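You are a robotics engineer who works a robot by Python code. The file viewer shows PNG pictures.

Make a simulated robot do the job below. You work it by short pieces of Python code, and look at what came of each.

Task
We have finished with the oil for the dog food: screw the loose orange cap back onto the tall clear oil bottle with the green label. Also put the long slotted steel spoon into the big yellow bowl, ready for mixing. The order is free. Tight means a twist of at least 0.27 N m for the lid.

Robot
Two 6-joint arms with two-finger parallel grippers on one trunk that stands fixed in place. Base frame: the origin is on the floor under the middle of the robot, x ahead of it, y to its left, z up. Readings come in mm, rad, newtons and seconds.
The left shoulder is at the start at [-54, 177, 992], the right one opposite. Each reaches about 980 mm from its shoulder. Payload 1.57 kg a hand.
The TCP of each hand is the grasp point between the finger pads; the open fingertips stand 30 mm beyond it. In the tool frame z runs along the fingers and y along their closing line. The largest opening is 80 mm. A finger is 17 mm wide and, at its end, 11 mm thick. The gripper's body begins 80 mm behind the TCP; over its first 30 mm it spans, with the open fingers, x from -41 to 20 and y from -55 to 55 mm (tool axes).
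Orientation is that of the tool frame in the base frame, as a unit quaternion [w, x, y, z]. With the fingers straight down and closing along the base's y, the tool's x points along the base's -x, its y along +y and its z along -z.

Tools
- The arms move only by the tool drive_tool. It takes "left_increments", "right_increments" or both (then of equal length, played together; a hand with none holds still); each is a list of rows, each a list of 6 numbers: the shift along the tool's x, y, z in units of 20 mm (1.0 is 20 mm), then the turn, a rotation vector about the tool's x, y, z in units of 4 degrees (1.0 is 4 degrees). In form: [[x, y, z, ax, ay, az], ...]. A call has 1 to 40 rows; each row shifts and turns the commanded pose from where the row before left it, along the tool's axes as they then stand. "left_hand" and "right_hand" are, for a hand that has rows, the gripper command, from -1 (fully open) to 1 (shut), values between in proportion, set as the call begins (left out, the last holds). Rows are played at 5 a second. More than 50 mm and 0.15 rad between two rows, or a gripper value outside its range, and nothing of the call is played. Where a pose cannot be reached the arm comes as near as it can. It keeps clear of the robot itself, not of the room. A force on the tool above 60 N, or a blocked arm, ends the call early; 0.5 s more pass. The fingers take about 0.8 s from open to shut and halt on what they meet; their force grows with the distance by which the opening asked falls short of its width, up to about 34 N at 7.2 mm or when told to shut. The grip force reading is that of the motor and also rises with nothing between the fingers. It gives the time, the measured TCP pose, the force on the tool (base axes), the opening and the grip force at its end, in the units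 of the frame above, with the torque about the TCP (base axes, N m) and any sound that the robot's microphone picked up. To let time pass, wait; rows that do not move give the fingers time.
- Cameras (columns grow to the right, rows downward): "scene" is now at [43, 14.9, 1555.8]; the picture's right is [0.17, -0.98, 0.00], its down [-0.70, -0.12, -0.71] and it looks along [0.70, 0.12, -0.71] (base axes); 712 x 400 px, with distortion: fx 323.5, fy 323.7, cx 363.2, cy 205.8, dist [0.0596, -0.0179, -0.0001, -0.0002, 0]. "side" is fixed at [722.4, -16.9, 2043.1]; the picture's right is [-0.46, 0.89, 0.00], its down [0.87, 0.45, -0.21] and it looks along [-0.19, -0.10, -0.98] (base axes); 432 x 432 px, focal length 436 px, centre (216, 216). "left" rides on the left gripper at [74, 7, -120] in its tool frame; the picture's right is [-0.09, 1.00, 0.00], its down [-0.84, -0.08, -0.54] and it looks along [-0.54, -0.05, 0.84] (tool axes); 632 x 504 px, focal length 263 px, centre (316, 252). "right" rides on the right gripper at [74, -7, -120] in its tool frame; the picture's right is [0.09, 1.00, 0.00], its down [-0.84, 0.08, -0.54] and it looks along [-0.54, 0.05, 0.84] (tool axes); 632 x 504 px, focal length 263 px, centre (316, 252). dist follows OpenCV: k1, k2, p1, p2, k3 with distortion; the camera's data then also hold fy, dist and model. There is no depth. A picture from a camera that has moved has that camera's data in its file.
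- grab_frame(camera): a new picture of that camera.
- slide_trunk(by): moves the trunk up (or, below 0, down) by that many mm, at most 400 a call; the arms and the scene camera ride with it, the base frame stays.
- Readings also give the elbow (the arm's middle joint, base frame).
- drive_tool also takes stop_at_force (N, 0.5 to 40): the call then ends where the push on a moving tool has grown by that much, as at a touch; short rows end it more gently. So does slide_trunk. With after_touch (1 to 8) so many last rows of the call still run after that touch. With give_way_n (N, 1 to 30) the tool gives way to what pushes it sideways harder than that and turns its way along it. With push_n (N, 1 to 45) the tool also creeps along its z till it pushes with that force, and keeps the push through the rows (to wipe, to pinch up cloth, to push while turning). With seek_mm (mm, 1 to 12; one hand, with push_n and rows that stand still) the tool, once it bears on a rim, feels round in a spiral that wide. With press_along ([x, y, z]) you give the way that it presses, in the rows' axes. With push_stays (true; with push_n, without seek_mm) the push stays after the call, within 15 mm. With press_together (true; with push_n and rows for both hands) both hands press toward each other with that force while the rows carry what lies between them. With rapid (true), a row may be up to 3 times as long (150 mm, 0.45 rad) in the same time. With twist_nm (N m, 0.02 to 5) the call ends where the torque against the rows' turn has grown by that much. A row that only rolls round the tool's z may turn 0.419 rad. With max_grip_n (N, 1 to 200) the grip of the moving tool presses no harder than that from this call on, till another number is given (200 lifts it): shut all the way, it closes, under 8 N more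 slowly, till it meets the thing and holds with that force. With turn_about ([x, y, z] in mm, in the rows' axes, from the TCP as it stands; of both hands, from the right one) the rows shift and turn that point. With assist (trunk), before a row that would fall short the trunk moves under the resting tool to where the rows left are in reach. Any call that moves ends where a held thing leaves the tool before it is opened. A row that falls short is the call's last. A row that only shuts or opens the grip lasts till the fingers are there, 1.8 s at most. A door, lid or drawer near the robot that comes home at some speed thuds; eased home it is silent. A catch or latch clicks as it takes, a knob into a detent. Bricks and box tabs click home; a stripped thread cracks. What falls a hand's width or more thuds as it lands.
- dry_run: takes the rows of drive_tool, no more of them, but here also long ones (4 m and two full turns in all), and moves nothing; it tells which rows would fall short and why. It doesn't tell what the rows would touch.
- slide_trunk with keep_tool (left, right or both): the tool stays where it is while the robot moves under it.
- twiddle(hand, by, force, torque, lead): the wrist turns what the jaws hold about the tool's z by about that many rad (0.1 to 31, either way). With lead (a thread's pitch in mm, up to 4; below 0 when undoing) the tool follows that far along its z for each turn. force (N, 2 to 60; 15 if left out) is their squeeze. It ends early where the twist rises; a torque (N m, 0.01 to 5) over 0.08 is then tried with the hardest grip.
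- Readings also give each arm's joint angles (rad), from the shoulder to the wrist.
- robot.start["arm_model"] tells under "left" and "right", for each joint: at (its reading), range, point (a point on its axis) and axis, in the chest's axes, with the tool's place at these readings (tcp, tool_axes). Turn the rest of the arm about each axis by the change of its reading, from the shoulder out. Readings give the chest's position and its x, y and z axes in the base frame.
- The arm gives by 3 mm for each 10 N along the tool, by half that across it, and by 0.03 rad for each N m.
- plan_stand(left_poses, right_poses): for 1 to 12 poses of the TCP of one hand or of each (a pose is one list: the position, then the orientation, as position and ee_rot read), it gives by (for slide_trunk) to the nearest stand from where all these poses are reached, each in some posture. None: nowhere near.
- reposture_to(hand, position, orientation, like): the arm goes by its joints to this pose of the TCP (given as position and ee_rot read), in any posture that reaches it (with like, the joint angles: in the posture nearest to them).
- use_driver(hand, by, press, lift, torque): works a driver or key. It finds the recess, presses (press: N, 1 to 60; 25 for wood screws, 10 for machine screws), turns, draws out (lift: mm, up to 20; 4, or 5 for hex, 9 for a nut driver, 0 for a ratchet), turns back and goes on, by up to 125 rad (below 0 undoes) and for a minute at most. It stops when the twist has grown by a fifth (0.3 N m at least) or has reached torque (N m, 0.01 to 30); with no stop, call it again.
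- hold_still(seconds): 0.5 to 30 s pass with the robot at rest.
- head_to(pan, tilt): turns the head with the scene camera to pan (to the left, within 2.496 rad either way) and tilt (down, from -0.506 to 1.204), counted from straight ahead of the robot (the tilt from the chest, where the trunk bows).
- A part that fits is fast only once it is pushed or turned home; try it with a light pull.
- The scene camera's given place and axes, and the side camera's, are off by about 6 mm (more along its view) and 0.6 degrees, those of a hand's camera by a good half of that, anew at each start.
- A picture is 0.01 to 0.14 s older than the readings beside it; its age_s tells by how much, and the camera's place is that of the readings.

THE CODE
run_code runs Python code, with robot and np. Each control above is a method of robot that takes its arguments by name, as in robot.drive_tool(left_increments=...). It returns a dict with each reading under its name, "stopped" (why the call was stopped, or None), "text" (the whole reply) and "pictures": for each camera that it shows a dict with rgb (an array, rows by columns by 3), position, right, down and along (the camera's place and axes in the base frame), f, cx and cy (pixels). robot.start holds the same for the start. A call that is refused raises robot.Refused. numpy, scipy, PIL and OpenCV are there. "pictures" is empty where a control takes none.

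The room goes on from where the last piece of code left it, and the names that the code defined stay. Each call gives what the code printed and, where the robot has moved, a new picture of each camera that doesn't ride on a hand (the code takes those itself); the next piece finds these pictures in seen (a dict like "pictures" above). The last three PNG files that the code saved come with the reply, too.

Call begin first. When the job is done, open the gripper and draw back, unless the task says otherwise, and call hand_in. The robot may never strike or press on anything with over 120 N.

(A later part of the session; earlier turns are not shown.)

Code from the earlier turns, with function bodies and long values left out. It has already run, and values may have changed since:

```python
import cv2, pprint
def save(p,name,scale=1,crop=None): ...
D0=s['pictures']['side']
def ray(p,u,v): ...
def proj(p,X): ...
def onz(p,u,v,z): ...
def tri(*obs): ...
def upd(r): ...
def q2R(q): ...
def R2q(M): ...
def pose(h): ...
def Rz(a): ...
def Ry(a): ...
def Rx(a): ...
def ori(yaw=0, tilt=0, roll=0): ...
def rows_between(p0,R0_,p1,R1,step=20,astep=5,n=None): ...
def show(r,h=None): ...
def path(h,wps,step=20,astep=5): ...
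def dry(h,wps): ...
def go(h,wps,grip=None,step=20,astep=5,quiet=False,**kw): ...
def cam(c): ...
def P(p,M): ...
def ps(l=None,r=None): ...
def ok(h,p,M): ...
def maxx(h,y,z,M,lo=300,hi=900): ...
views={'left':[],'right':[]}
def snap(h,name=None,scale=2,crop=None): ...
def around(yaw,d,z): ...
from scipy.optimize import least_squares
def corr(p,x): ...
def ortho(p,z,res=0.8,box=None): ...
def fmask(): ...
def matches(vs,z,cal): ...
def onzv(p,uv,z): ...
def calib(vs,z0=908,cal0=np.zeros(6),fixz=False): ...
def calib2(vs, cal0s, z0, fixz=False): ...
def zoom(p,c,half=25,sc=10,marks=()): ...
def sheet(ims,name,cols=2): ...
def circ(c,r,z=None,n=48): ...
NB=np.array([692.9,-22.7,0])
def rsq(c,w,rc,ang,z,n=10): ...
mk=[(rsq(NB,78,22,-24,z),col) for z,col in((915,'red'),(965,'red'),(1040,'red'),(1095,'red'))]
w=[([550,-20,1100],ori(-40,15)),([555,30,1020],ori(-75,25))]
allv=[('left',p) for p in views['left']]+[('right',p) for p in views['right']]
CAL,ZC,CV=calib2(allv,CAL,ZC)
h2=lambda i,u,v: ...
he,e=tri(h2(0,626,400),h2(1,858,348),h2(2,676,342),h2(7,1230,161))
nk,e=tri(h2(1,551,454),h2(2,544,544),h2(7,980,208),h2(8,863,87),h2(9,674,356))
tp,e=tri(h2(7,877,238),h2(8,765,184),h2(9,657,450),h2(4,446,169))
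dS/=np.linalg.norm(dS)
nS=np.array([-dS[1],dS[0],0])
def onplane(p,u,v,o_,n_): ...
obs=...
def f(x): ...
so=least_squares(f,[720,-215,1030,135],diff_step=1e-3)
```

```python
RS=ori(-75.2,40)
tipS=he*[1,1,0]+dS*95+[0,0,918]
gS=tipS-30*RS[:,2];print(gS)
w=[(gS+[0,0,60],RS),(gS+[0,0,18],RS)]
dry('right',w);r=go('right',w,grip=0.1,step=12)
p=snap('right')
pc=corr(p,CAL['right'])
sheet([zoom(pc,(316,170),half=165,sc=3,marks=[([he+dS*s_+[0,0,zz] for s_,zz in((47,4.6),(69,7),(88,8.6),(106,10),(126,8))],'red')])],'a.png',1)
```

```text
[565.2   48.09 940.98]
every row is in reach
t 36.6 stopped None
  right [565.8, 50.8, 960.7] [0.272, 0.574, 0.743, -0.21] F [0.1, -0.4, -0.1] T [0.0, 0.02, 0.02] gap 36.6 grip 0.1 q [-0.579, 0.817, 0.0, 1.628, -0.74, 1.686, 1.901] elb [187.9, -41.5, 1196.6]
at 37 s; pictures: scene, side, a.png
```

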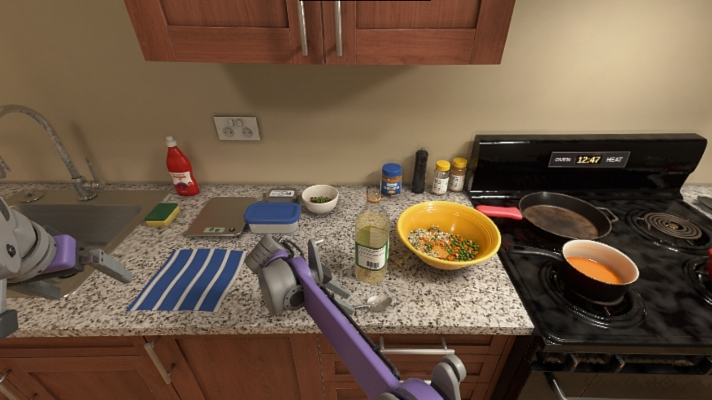

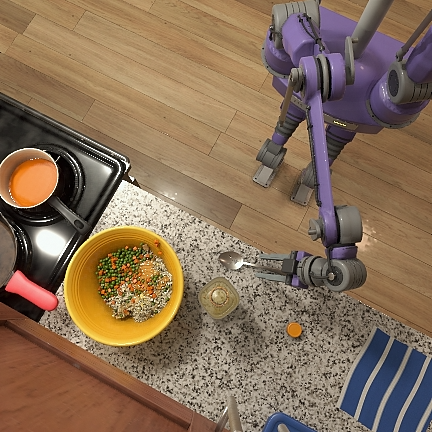

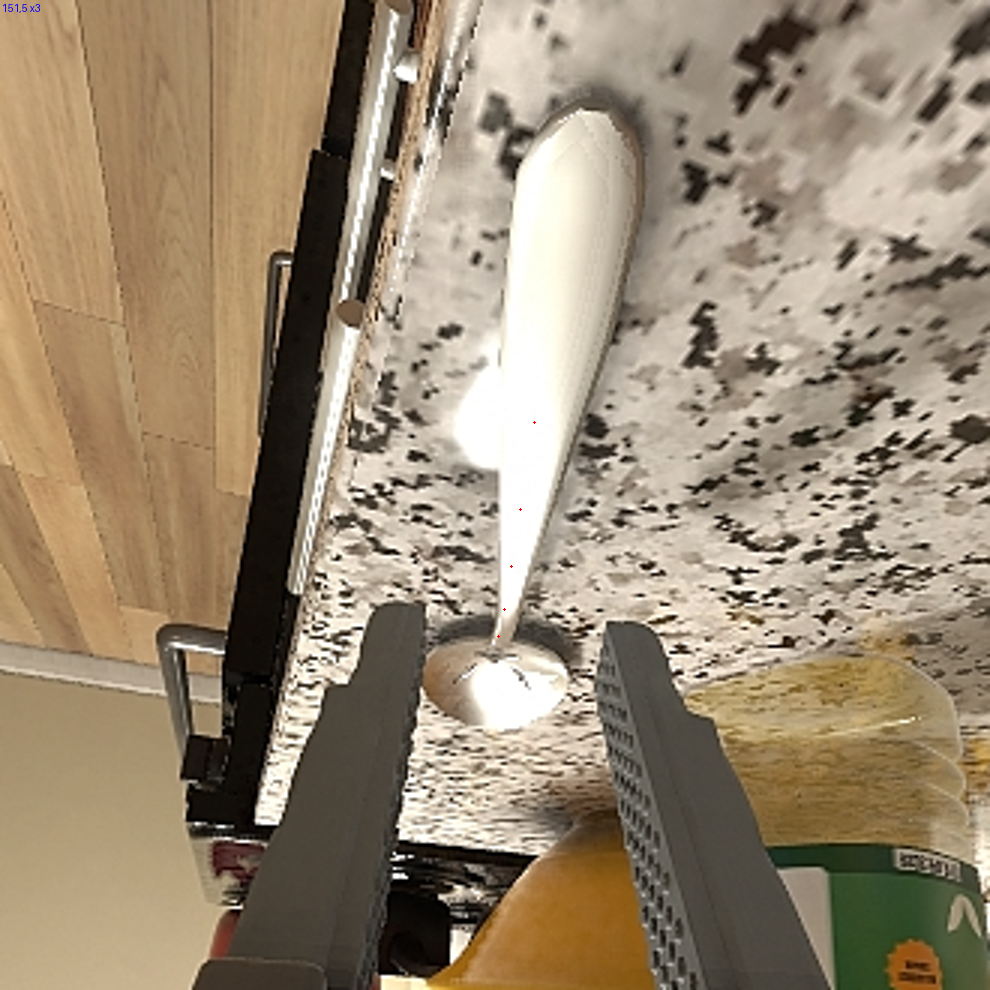

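```python
p,Rc=pose('right')
tgt=gS+nS*0.8+[0,0,-5]
r=go('right',[(tgt,RS)],step=2,stop_at_force=3)
print(r['text'].split('\n')[-3:])
p,Rc=pose('right');print('tip centre',p+30*Rc[:,2])
snap('right','a.png',1.5);
```

```text
t 39.8 stopped stopped in row 13 (right hand): the force on the tool changed by as much as was asked; the commanded pose now lies on the row's line, as far along as the tool got
  right [563.9, 48.4, 939.2] [0.268, 0.575, 0.745, -0.206] F [0.1, -0.3, 1.0] T [0.0, -0.02, 0.01] gap 36.6 grip 0.1 q [-0.571, 0.826, 0.0, 1.682, -0.731, 1.677, 1.897] elb [187.9, -37.7, 1191.2]
['chest axes: [[0.9899, 0.0, -0.1418], [0.0, 1.0, 0.0], [0.1418, 0.0, 0.9899]]', 'head pan, tilt: [0.0, 0.599]', "stopped in row 13 (right hand): the force on the tool changed by as much as was asked; the commanded pose now lies on the row's line, as far along as the tool got"]
tip centre [568.77  29.94 916.06]
at 40 s; pictures: scene, side, a.png
```

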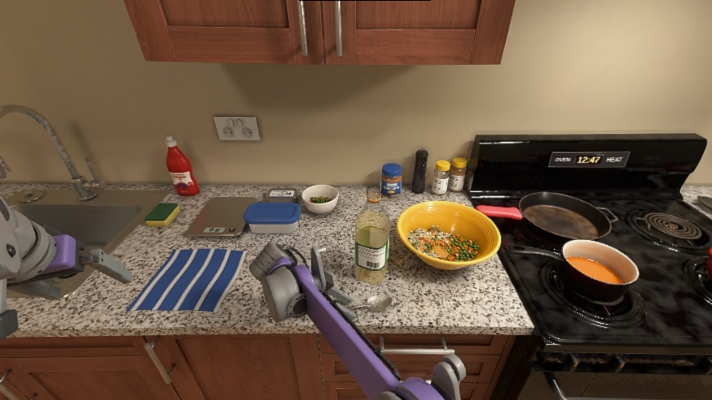

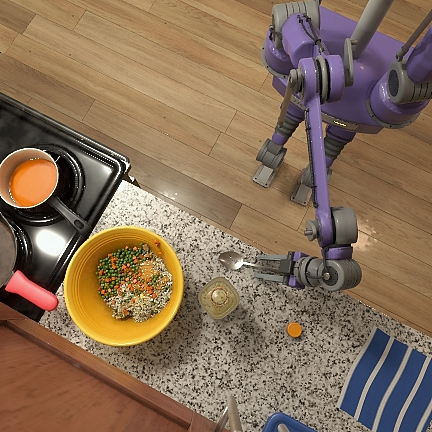

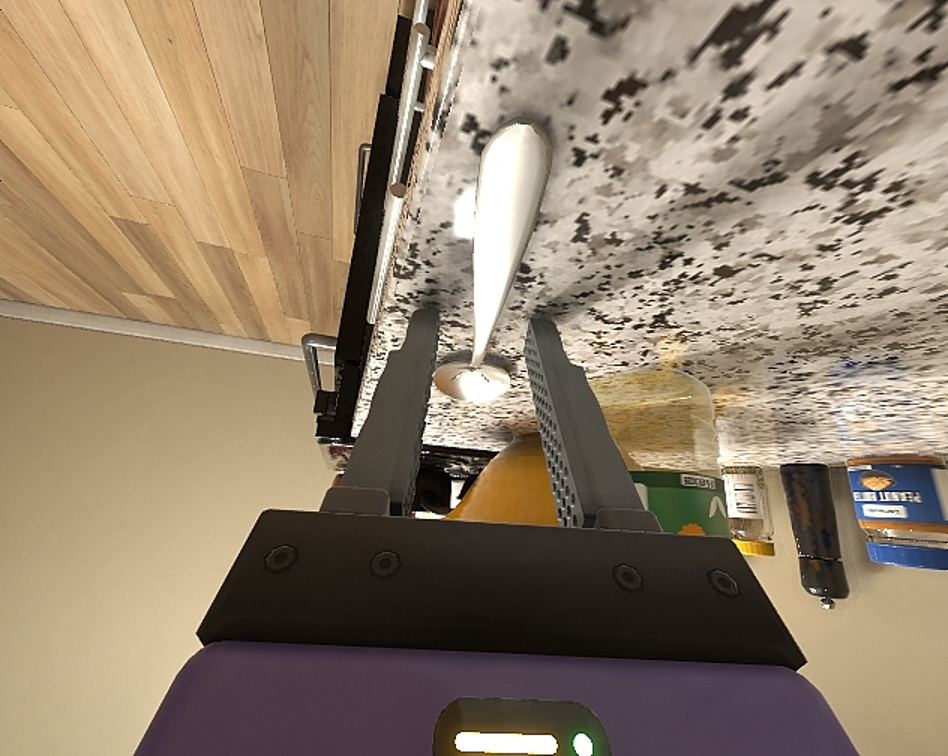

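```python
def rel(h,d,**kw):
    p,Rc=pose(h);return go(h,[(p+np.array(d,float),Rc)],**kw)
def grip(h,g,n=5,**kw):
    r=upd(robot.drive_tool(**{h+'_increments':[[0]*6]*n,h+'_hand':g},**kw));show(r,h);return r
rel('right',nS*1.3+[0,0,1.2])
grip('right',0.6,3)
grip('right',1,5,max_grip_n=28)
rel('right',[0,0,40],step=6)
snap('right','a.png',1.5);
```

```text
t 40.3 stopped None
  right [567.8, 49.0, 939.2] [0.268, 0.575, 0.745, -0.206] F [-0.9, 0.6, 0.0] T [-0.02, -0.01, -0.02] gap 36.6 grip 0.1 q [-0.569, 0.831, 0.0, 1.674, -0.731, 1.676, 1.895] elb [190.3, -38.7, 1192.1]
t 41.5 stopped None
  right [567.7, 48.9, 939.2] [0.269, 0.572, 0.747, -0.206] F [-0.1, 0.3, 0.0] T [-0.03, 0.0, -0.06] gap 16.4 grip 0.0 q [-0.569, 0.827, 0.0, 1.679, -0.733, 1.67, 1.89] elb [188.5, -42.0, 1193.9]
t 43.3 stopped None
  right [567.7, 48.9, 939.2] [0.269, 0.572, 0.747, -0.206] F [0.8, -0.2, 0.1] T [-0.02, -0.01, 0.03] gap 6.7 grip 29.5 q [-0.569, 0.827, 0.0, 1.679, -0.733, 1.672, 1.89] elb [188.5, -42.0, 1193.9]
t 45.1 stopped None
  right [566.6, 47.5, 978.6] [0.268, 0.574, 0.746, -0.205] F [-1.3, -0.5, -1.3] T [0.02, -0.01, -0.02] gap 6.7 grip 29.9 q [-0.574, 0.798, 0.0, 1.578, -0.731, 1.674, 1.894] elb [181.8, -42.8, 1202.3]
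at 45 s; pictures: scene, side, a.png
```

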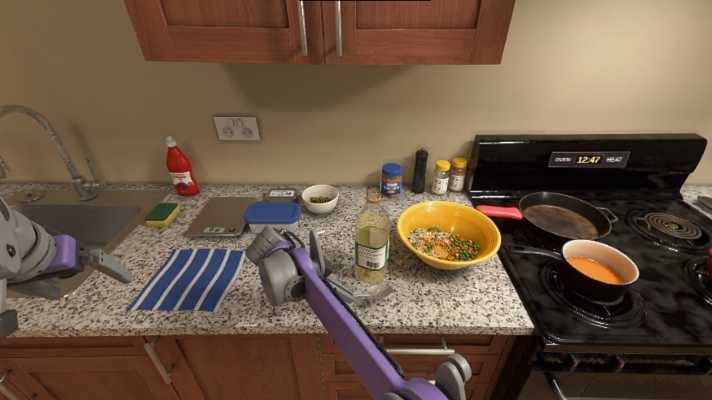

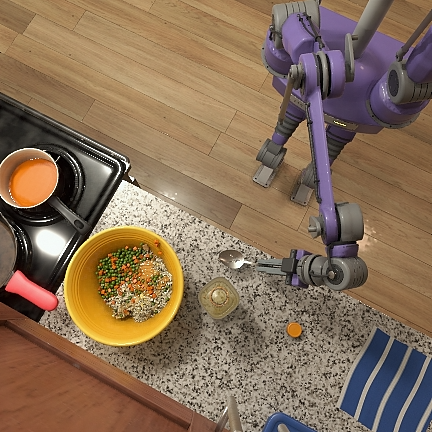

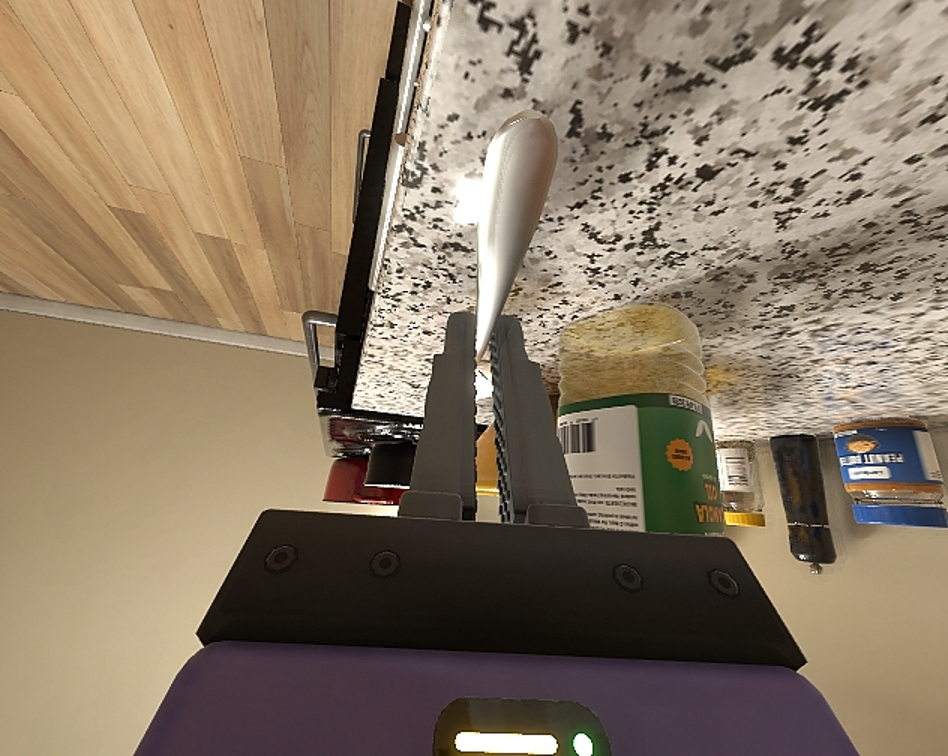

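```python
pg=np.array([567.7,48.9,939.2]);Rg=q2R([0.269,0.572,0.747,-0.206])
sp={k:Rg.T@(he*[1,1,0]+nS*1.3+dS*s_+[0,0,z]-pg) for k,(s_,z) in dict(end=(0,911.5),h27=(27,913),head=(168,911),tip=(197,921)).items()}
BC=np.array([763.5,-231.2,0])
RP=ori(15,19)
tP=BC+[0,0,970]-RP@sp['head'];print(tP,{k:(tP+RP@v).round() for k,v in sp.items()})
w=[([555,47,1090],RS),([545,-150,1110],ori(-60,35)),([580,-275,1115],ori(15,35)),(tP+[-20,-5,50],ori(15,27)),(tP+[0,0,25],ori(15,22)),(tP,RP)]
dry('right',w)
```

```text
[ 689.04 -249.22 1028.93] {'end': array([ 612., -271., 1030.]), 'h27': array([ 636., -264., 1022.]), 'head': array([ 764., -231.,  970.]), 'tip': array([ 793., -223.,  969.])}
every row is in reach
at 45 s; pictures: scene, side
```

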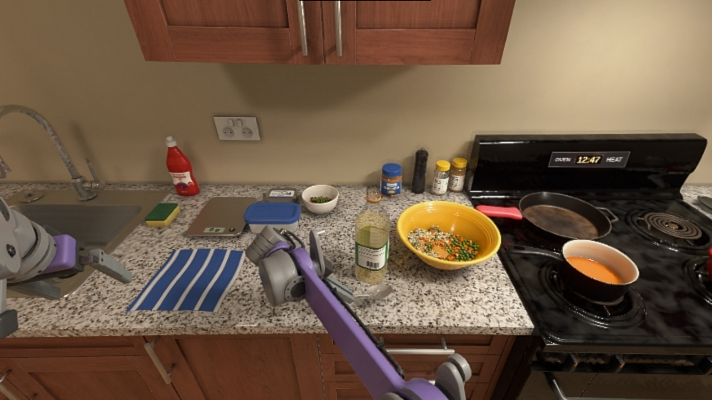

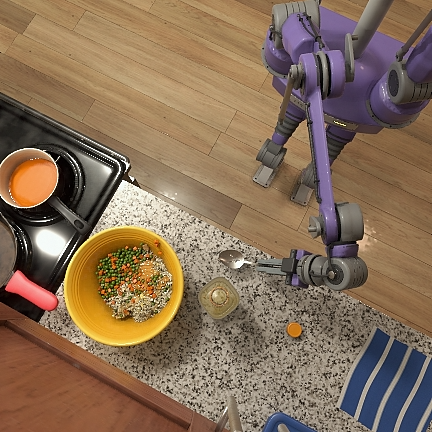

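```python
r=go('right',w[:3],step=18,astep=4);pa=snap('right')
r=go('right',w[3:4],step=12,astep=3);pb=snap('right','a.png',1.5)
r=go('right',w[4:5],step=8,astep=2);pc_=snap('right','b.png',1.5)
save(cam('scene'),'c.png',5,(380,150,540,300))
```

```text
t 53.2 stopped None
  right [579.1, -274.1, 1115.4] [0.297, -0.124, 0.946, 0.038] F [0.9, 0.3, -0.4] T [0.01, -0.03, 0.01] gap 6.7 grip 29.3 q [0.269, 0.195, 0.0, 1.454, 0.407, 0.925, -0.681] elb [58.9, -194.7, 1316.7]
t 55.5 stopped None
  right [671.6, -255.8, 1080.3] [0.233, -0.128, 0.964, 0.028] F [-1.2, 0.8, -0.3] T [0.01, 0.03, 0.01] gap 6.7 grip 29.8 q [0.175, 0.569, 0.0, 1.314, 0.251, 1.007, -0.52] elb [166.4, -207.6, 1252.1]
t 56.8 stopped None
  right [687.6, -247.6, 1052.2] [0.185, -0.127, 0.974, 0.026] F [0.5, 0.6, 0.0] T [-0.01, 0.02, 0.04] gap 6.7 grip 29.8 q [0.148, 0.71, 0.0, 1.262, 0.194, 1.087, -0.464] elb [200.9, -209.8, 1221.4]
at 57 s; pictures: scene, side, a.png, b.png, c.png
```

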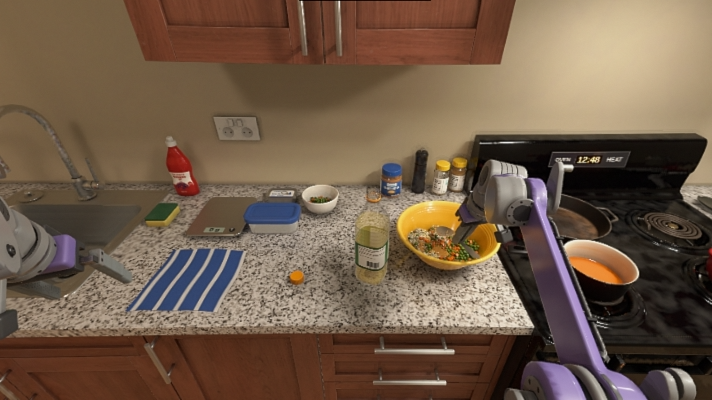

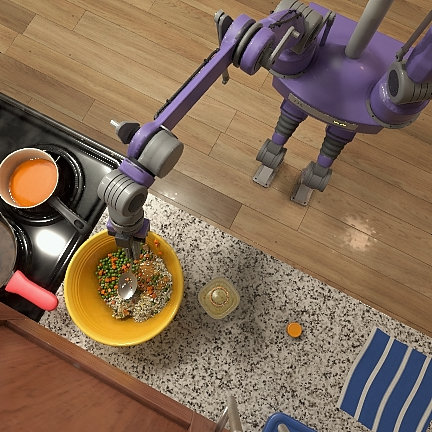

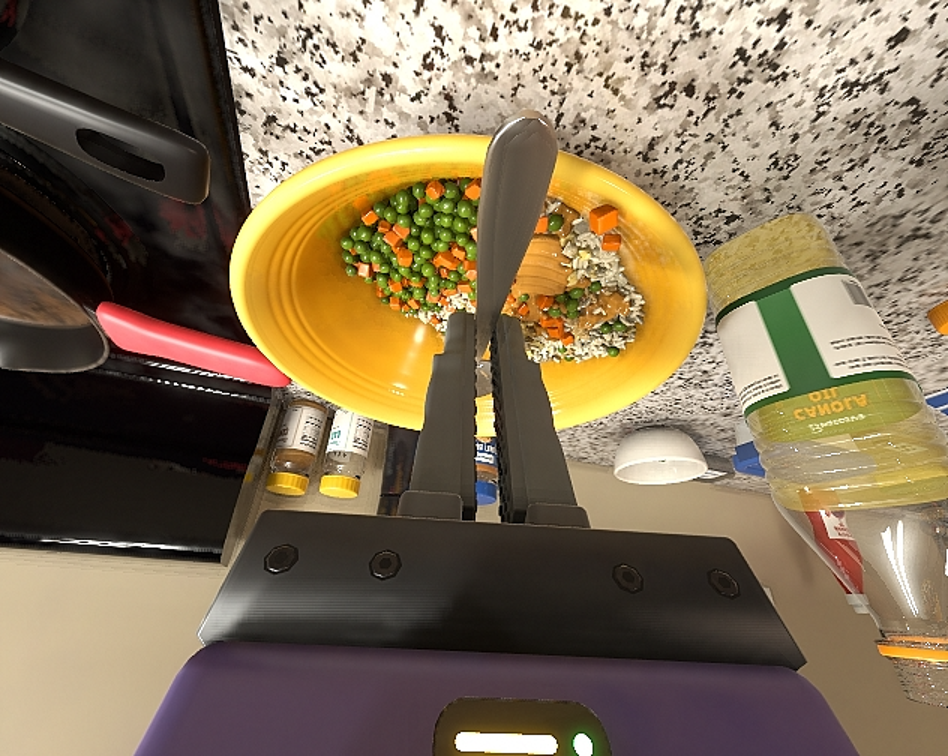

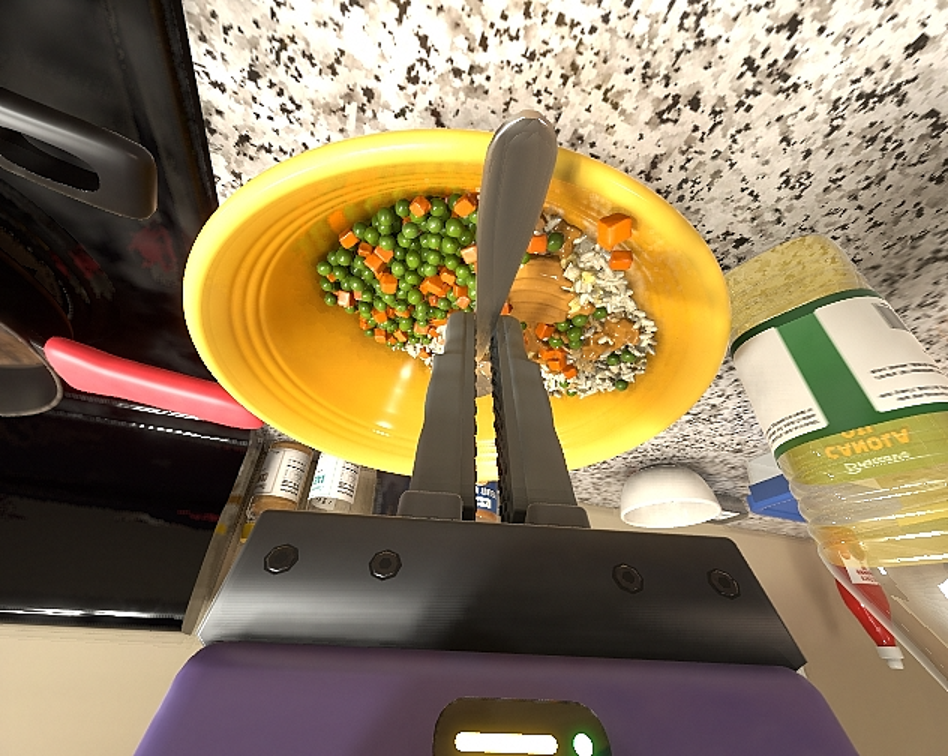

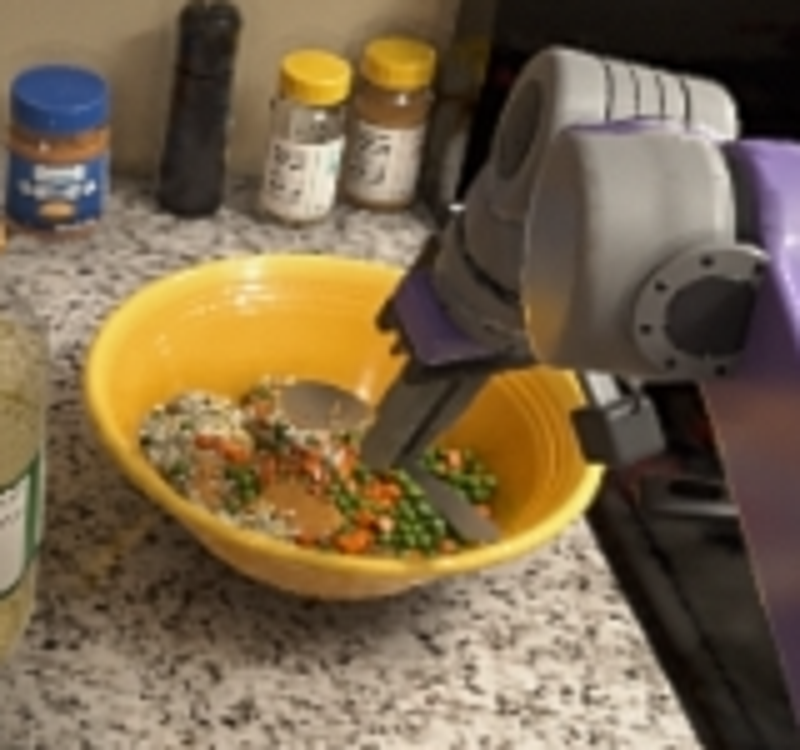

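```python
def sweep(a,b,c,h=14):
    best=[]
    for z in np.arange(925,1000,1.5):
        box=(c[0]-h,c[0]+h,c[1]-h,c[1]+h)
        A=ortho(a,z,1,box)[0].astype(float);Bq=ortho(b,z,1,box)[0].astype(float)
        A-=A.mean((0,1));Bq-=Bq.mean((0,1));best.append(((A*Bq).sum()/np.sqrt((A*A).sum()*(Bq*Bq).sum()),z))
    return np.round(max(best),2)
for dx in(-60,-30,0,25,50): print(dx,sweep(CV[7],CV[8],BC+[dx,dx*0.27,0]))
```

```text
-60 [  0.67 977.5 ]
-30 [  0.46 971.5 ]
0 [  0.32 965.5 ]
25 [  0.35 962.5 ]
50 [  0.6 998.5]
at 57 s; pictures: none, as the robot has not moved
```

```python
RP=ori(15,17.5)
tP=np.array([637,-264,1023])-RP@sp['h27']
r=go('right',[(tP+[0,0,15],RP)],step=5,astep=1.5,stop_at_force=2.5)
def spn():
    p,Rc=pose('right');print({k:(p+Rc@v).round() for k,v in sp.items()})
spn()
if not r['stopped']:
    r=go('right',[(tP+[0,0,-2],RP)],step=1.5,stop_at_force=2.0);spn()
snap('right','a.png',1.5);save(cam('scene'),'c.png',5,(380,150,540,300))
```

```text
t 57.9 stopped None
  right [689.5, -247.1, 1045.8] [0.155, -0.129, 0.979, 0.021] F [0.6, 0.8, -0.3] T [0.0, 0.03, -0.07] gap 6.7 grip 29.6 q [0.14, 0.794, 0.0, 1.199, 0.154, 1.143, -0.44] elb [219.8, -209.5, 1195.8]
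{'end': array([ 612., -269., 1048.]), 'h27': array([ 637., -262., 1039.]), 'head': array([ 763., -229.,  986.]), 'tip': array([ 793., -221.,  984.])}
t 61.1 stopped None
  right [687.7, -249.4, 1027.4] [0.148, -0.128, 0.98, 0.018] F [0.9, -1.1, -0.4] T [0.0, -0.03, -0.01] gap 6.7 grip 29.4 q [0.14, 0.785, 0.0, 1.262, 0.143, 1.154, -0.436] elb [219.2, -210.9, 1197.2]
{'end': array([ 610., -271., 1031.]), 'h27': array([ 635., -264., 1022.]), 'head': array([ 760., -232.,  966.]), 'tip': array([ 790., -225.,  964.])}
at 62 s; pictures: scene, side, a.png, c.png
```

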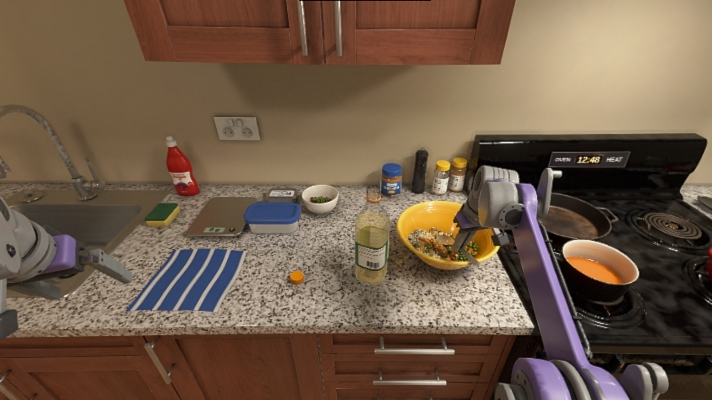

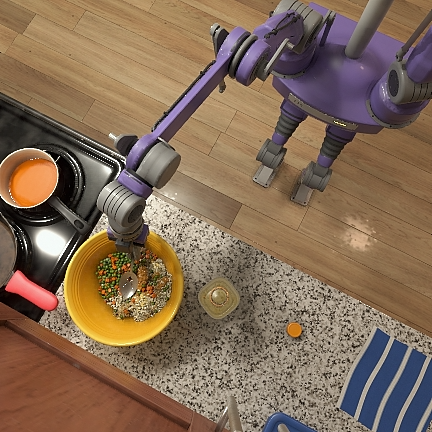

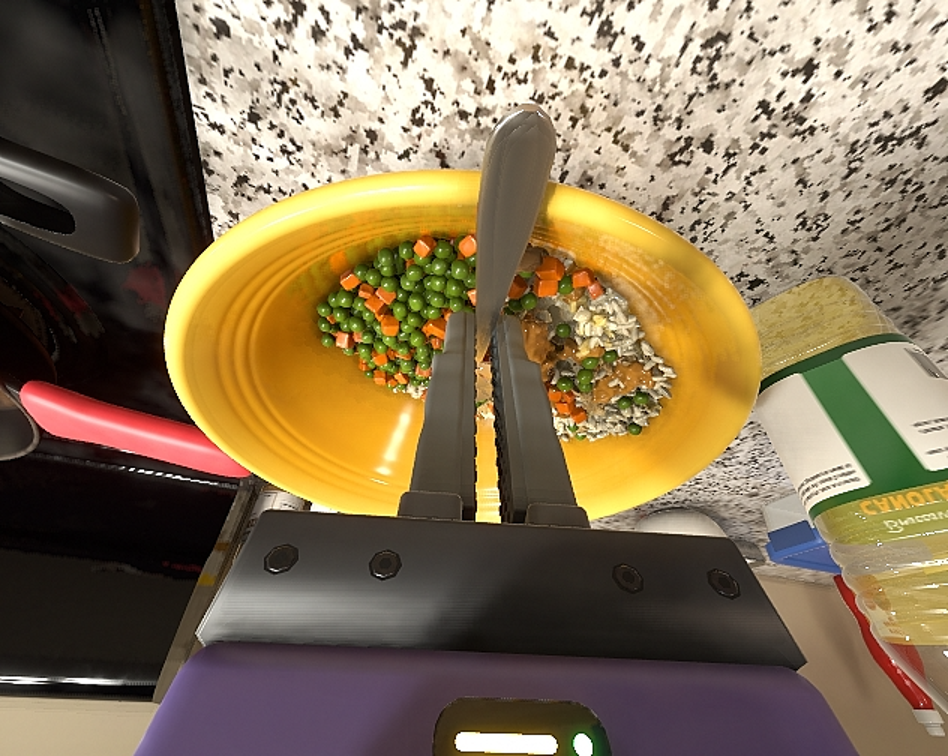

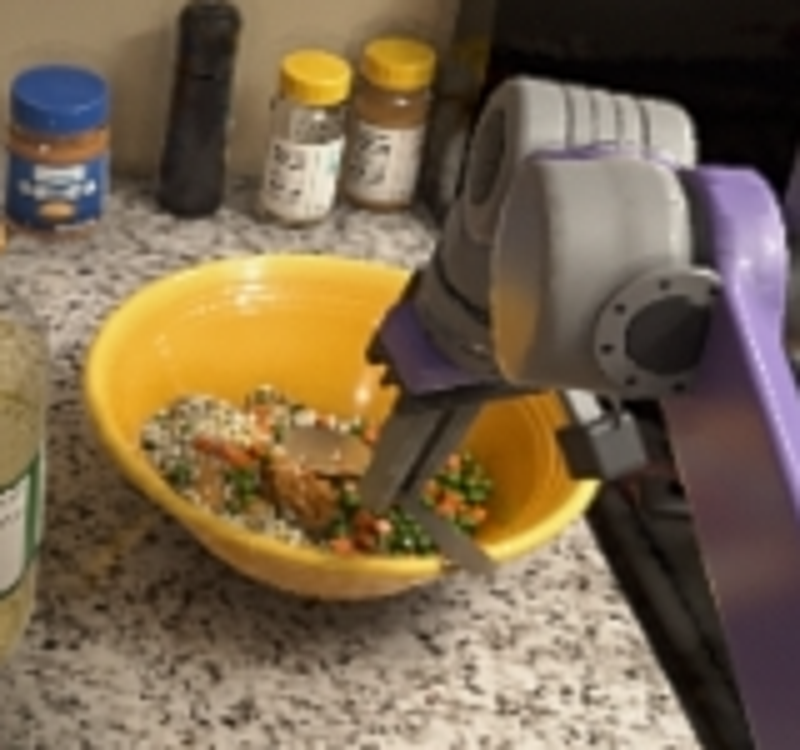

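```python
grip('right',0.65,5);grip('right',0.2,5,max_grip_n=200)
snap('right','a.png',1.5)
p,Rc=pose('right')
r=go('right',[(p-45*Rc[:,2],ori(15,20)),(p+[-70,-15,100],ori(12,22))],step=8,astep=2)
snap('right','b.png',1.5);save(cam('scene'),'c.png',5,(380,150,540,300))
```

```text
t 66.5 stopped None
  right [688.9, -249.6, 1026.4] [0.148, -0.128, 0.98, 0.018] F [0.8, 0.5, -0.1] T [0.0, 0.0, 0.03] gap 13.6 grip 0.1 q [0.14, 0.787, 0.0, 1.264, 0.143, 1.155, -0.436] elb [217.0, -209.2, 1197.5]
t 68.4 stopped None
  right [688.9, -249.5, 1026.4] [0.148, -0.128, 0.98, 0.018] F [0.2, 0.1, -0.1] T [-0.01, -0.02, -0.02] gap 31.6 grip 0.1 q [0.14, 0.787, 0.0, 1.264, 0.143, 1.155, -0.436] elb [217.0, -209.2, 1197.5]
t 73.1 stopped None
  right [618.0, -265.9, 1126.8] [0.189, -0.103, 0.976, 0.023] F [0.5, 0.3, 0.7] T [0.0, -0.01, 0.01] gap 31.6 grip 0.0 q [0.195, 0.463, 0.0, 1.211, 0.201, 1.084, -0.461] elb [137.1, -206.3, 1275.0]
at 74 s; pictures: scene, side, a.png, b.png, c.png
```

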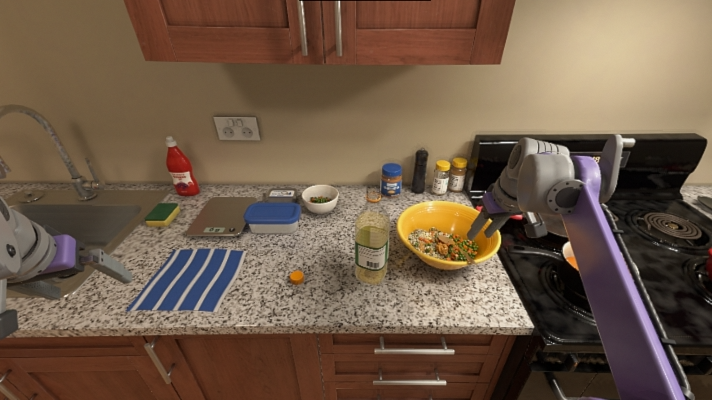

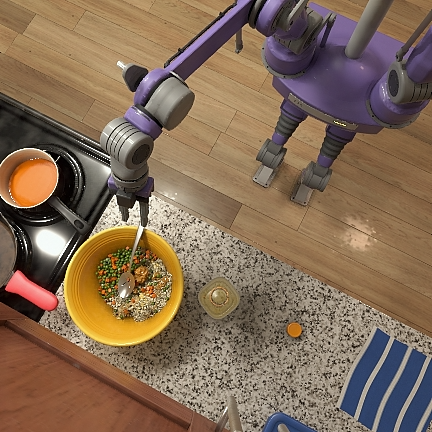

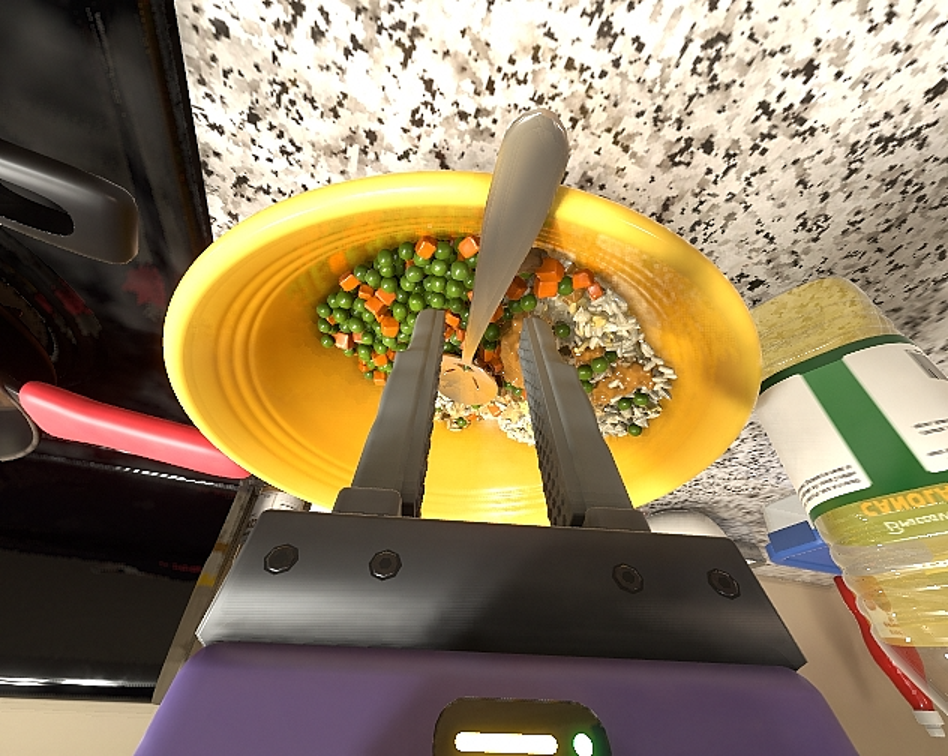

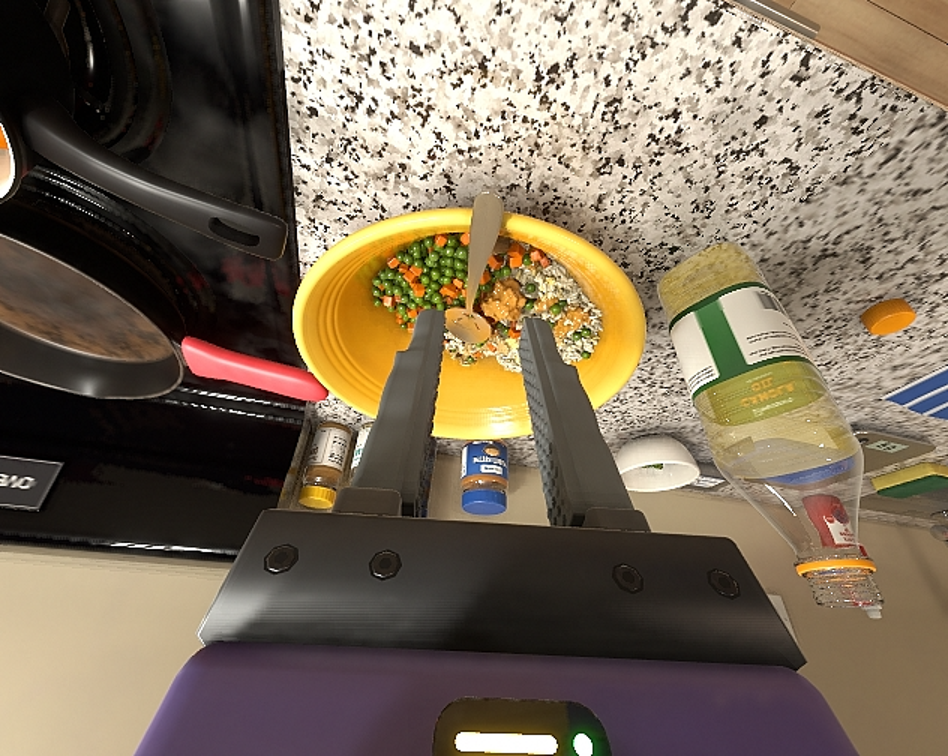

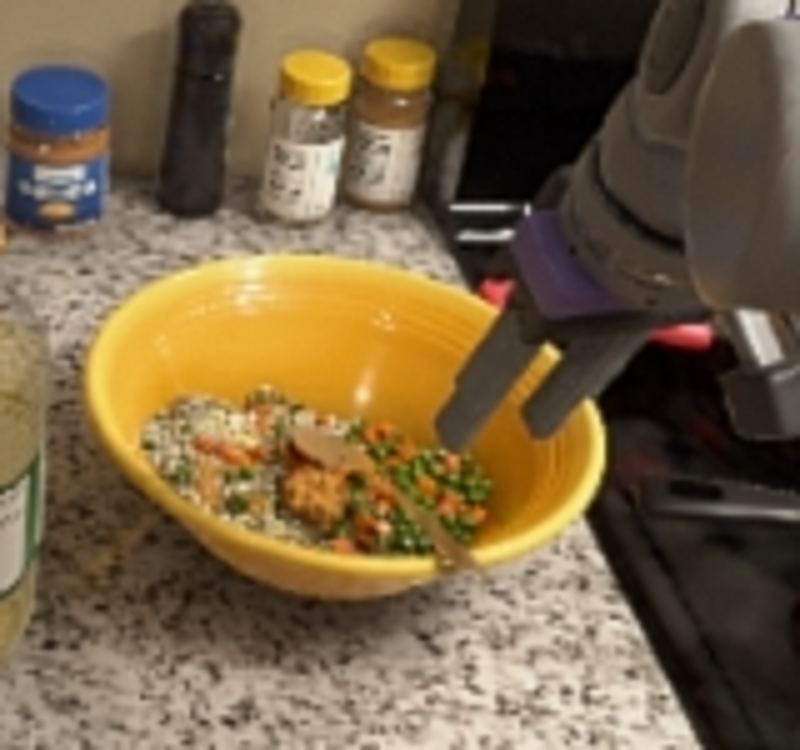

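```python
def omask(p):
    hsv=cv2.cvtColor(np.asarray(p['rgb']),cv2.COLOR_RGB2HSV)
    return (hsv[...,0]>=8)&(hsv[...,0]<=22)&(hsv[...,1]>170)&(hsv[...,2]>80)
def contour(p,c,rad=30):
    rgb=np.asarray(p['rgb']).astype(np.float32);u,v=proj(p,c);k=4
    x0,y0=max(0,int(u)-rad),max(0,int(v)-rad);sub=cv2.resize(rgb[y0:y0+2*rad,x0:x0+2*rad],None,fx=k,fy=k,interpolation=cv2.INTER_LINEAR)
    sc=(sub[...,0]-sub[...,2])/(sub[...,0]+sub[...,2]+20)
    cs,_=cv2.findContours((sc>0.42).astype(np.uint8),cv2.RETR_EXTERNAL,cv2.CHAIN_APPROX_NONE)
    c_=max(cs,key=cv2.contourArea)[:,0].astype(float)
    return (c_+0.5)/k+[x0,y0]
A_=np.linspace(0,2*np.pi,36,endpoint=False);DIRS=np.c_[np.cos(A_),np.sin(A_)]
def fitcyl(vs,c0,z0):
    cs=[contour(p,c0) for p in vs]
    def f(x):
        out=[]
        for p,c in zip(vs,cs):
            m=proj(p,np.r_[circ([x[0],x[1],z0],x[2],n=90),circ([x[0],x[1],x[3]],x[2],n=90)])
            out.append((m@DIRS.T).max(0)-(c@DIRS.T).max(0))
        return np.concatenate(out)
    so=least_squares(f,[c0[0],c0[1],17,z0+15]);print(so.x,np.std(so.fun));return so.x
cx=fitcyl([CV[0],CV[2],CV[7]],np.array([667,180,920.]),ZC)
sheet([zoom(CV[i],proj(CV[i],[cx[0],cx[1],918]),half=30,sc=8,marks=[(circ([cx[0],cx[1],ZC],cx[2]),'blue'),(circ([cx[0],cx[1],cx[3]],cx[2]),'blue')]) for i in(0,2,7)],'a.png',3)
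for tilt in(40,45,50,60,70,80):
    res=[]
    for yaw in range(-70,100,10):
        M=ori(yaw,tilt);o,t=ok('right',NB+[0,0,1178]-24*M[:,2],M)
        if o and 'by: 0.0' in t:res.append(yaw)
    print(tilt,res)
```

```text
[670.18 178.57  17.53 927.84] 0.4397818109546512
40 [0, 10, 20, 30]
45 [-20, -10, 0, 10, 20, 30, 40]
50 [-20, -10, 0, 10, 20, 30, 40, 50]
60 [-30, -20, -10, 0, 10, 20, 30, 40, 50, 60]
70 [-40, -30, -20, -10, 0, 10, 20, 30, 40, 50, 60]
80 [-50, -40, -30, -20, -10, 0, 10, 20, 30, 40, 50, 60, 70]
at 95 s; pictures: scene, side, a.png
```

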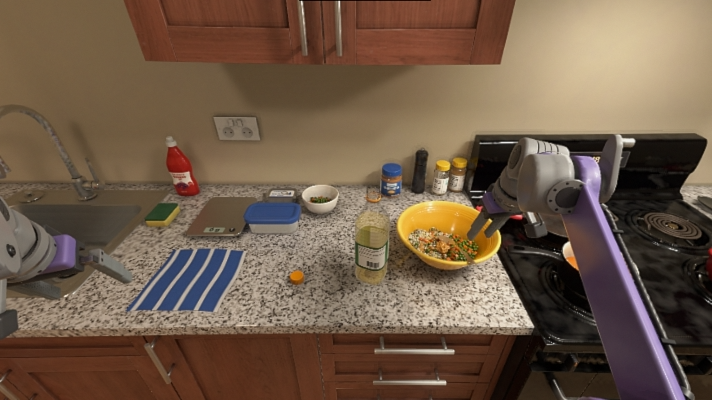

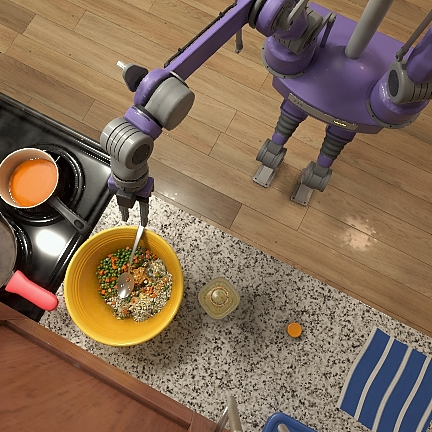

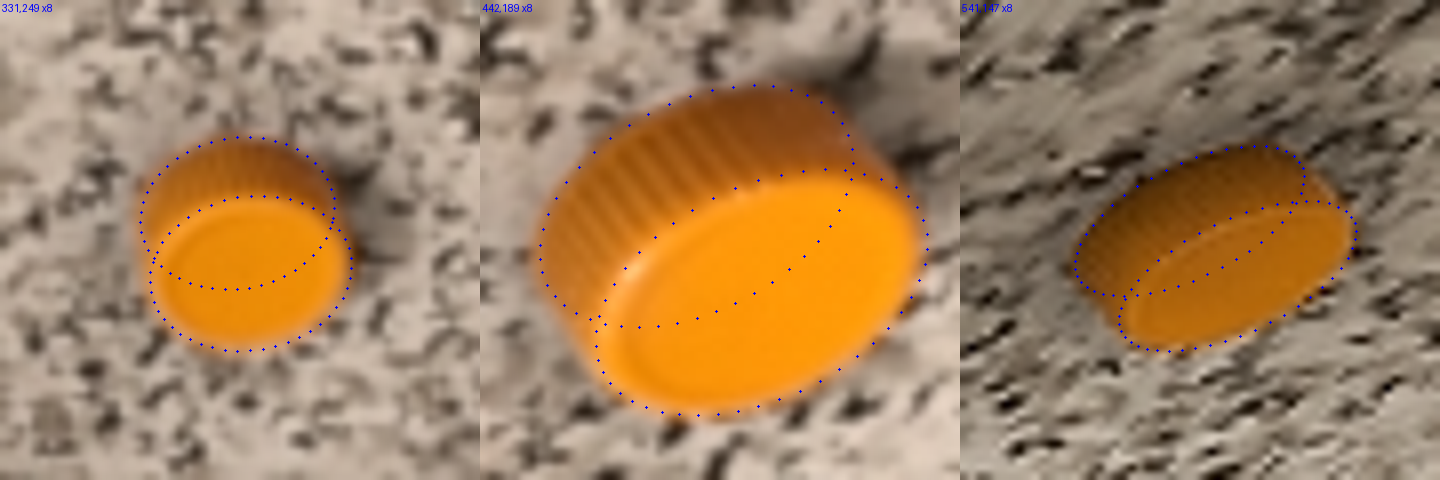

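```python
CP=np.array([cx[0],cx[1],0])
yawC=25;RC=ori(yawC,50);fC=Rz(yawC)[:,0]
tipC=CP+7*fC+[0,0,ZC+7.7];gC=tipC-30*RC[:,2];print(gC)
w=[([520,-220,1150],ori(10,30)),([510,40,1110],ori(20,42)),(gC+[-45,-20,75],RC)]
dry('right',w+[(gC,RC)])
r=go('right',w,grip=-0.45);q1=snap('right')
r=go('right',[(gC+[0,0,28],RC)],step=10);q2=snap('right','a.png',1.5)
```

```text
[655.69 171.82 937.91]
every row is in reach
t 104.5 stopped None
  right [611.9, 153.5, 1010.3] [0.413, -0.2, 0.884, 0.088] F [0.5, 0.3, -0.6] T [-0.01, 0.0, -0.03] gap 57.7 grip 0.1 q [-0.49, 0.433, 0.0, 1.827, -0.155, 0.576, 0.103] elb [113.6, -108.7, 1282.0]
t 106.7 stopped None
  right [656.0, 170.4, 964.5] [0.414, -0.193, 0.885, 0.089] F [-0.2, 0.0, 0.4] T [-0.02, 0.0, -0.01] gap 57.7 grip 0.0 q [-0.478, 0.618, 0.0, 1.854, -0.138, 0.571, 0.093] elb [160.5, -84.9, 1247.9]
at 107 s; pictures: scene, side, a.png
```

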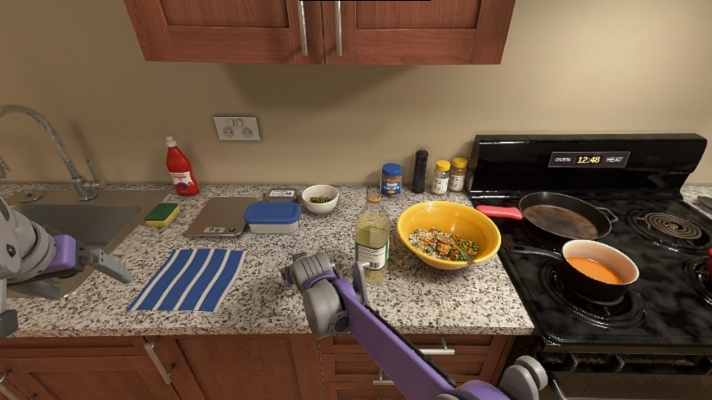

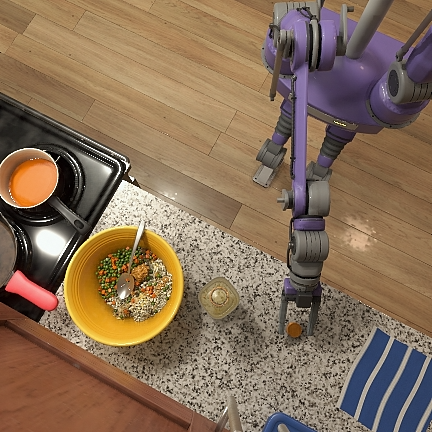

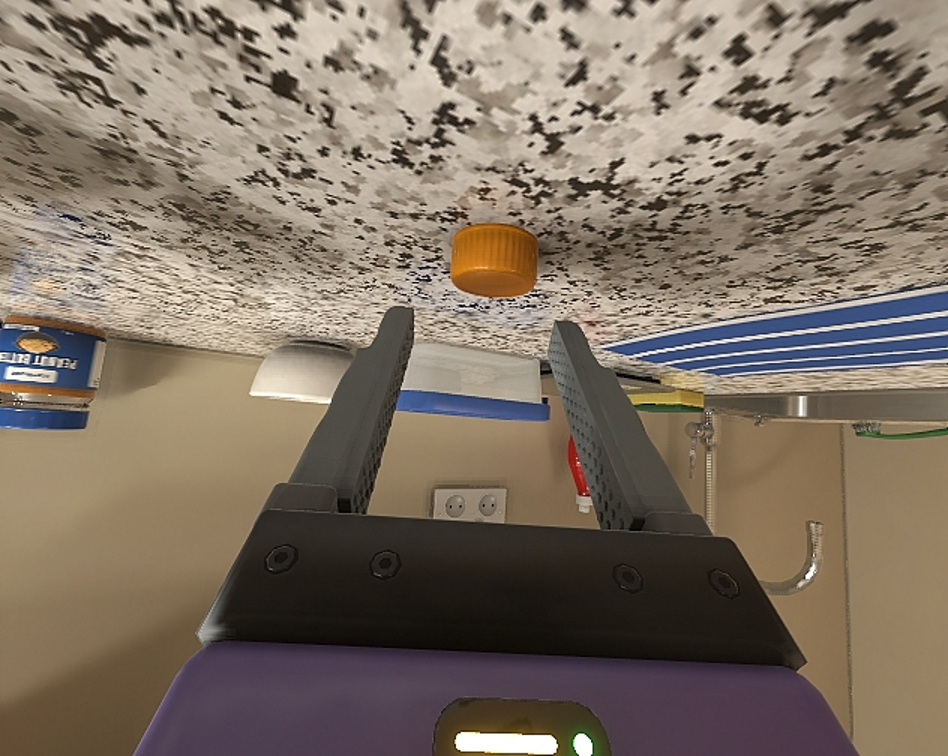

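```python
def cc(p,h): return corr(p,CAL[h])
def contour(p,c,rad=45):
    rgb=np.asarray(p['rgb']).astype(np.float32);u,v=proj(p,c);k=4
    x0,y0=max(0,int(u)-rad),max(0,int(v)-rad);sub=cv2.resize(rgb[y0:y0+2*rad,x0:x0+2*rad],None,fx=k,fy=k,interpolation=cv2.INTER_LINEAR)
    sc=(sub[...,0]-sub[...,2])/(sub[...,0]+sub[...,2]+20)
    cs,_=cv2.findContours((sc>0.42).astype(np.uint8),cv2.RETR_EXTERNAL,cv2.CHAIN_APPROX_NONE)
    c_=max(cs,key=cv2.contourArea)[:,0].astype(float)
    return (c_+0.5)/k+[x0,y0]
fitcyl([cc(q1,'right'),cc(q2,'right')],CP+[0,0,920],ZC)
def ang(M):
    z=M[:,2];y=M[:,1]
    return dict(yaw=round(float(np.degrees(np.arctan2(-y[0],y[1]))),2),tilt=round(float(np.degrees(np.arccos(-z[2]))),2),lean=round(float(np.degrees(np.arcsin(y[2]))),2))
r=go('right',[(gC+[0,0,4],RC)],step=3,stop_at_force=3);print(ang(pose('right')[1]))
q3=snap('right','a.png',1.5)
```

```text
[667.79 180.87  17.38 927.82] 0.7522287850137751
t 111.8 stopped None
  right [655.1, 172.2, 942.7] [0.41, -0.198, 0.885, 0.093] F [-0.3, 0.3, -0.3] T [0.02, 0.03, -0.02] gap 57.7 grip 0.1 q [-0.475, 0.644, 0.0, 1.906, -0.115, 0.576, 0.07] elb [166.0, -81.8, 1239.1]
{'yaw': 25.28, 'tilt': 49.74, 'lean': 0.13}
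at 112 s; pictures: scene, side, a.png
```

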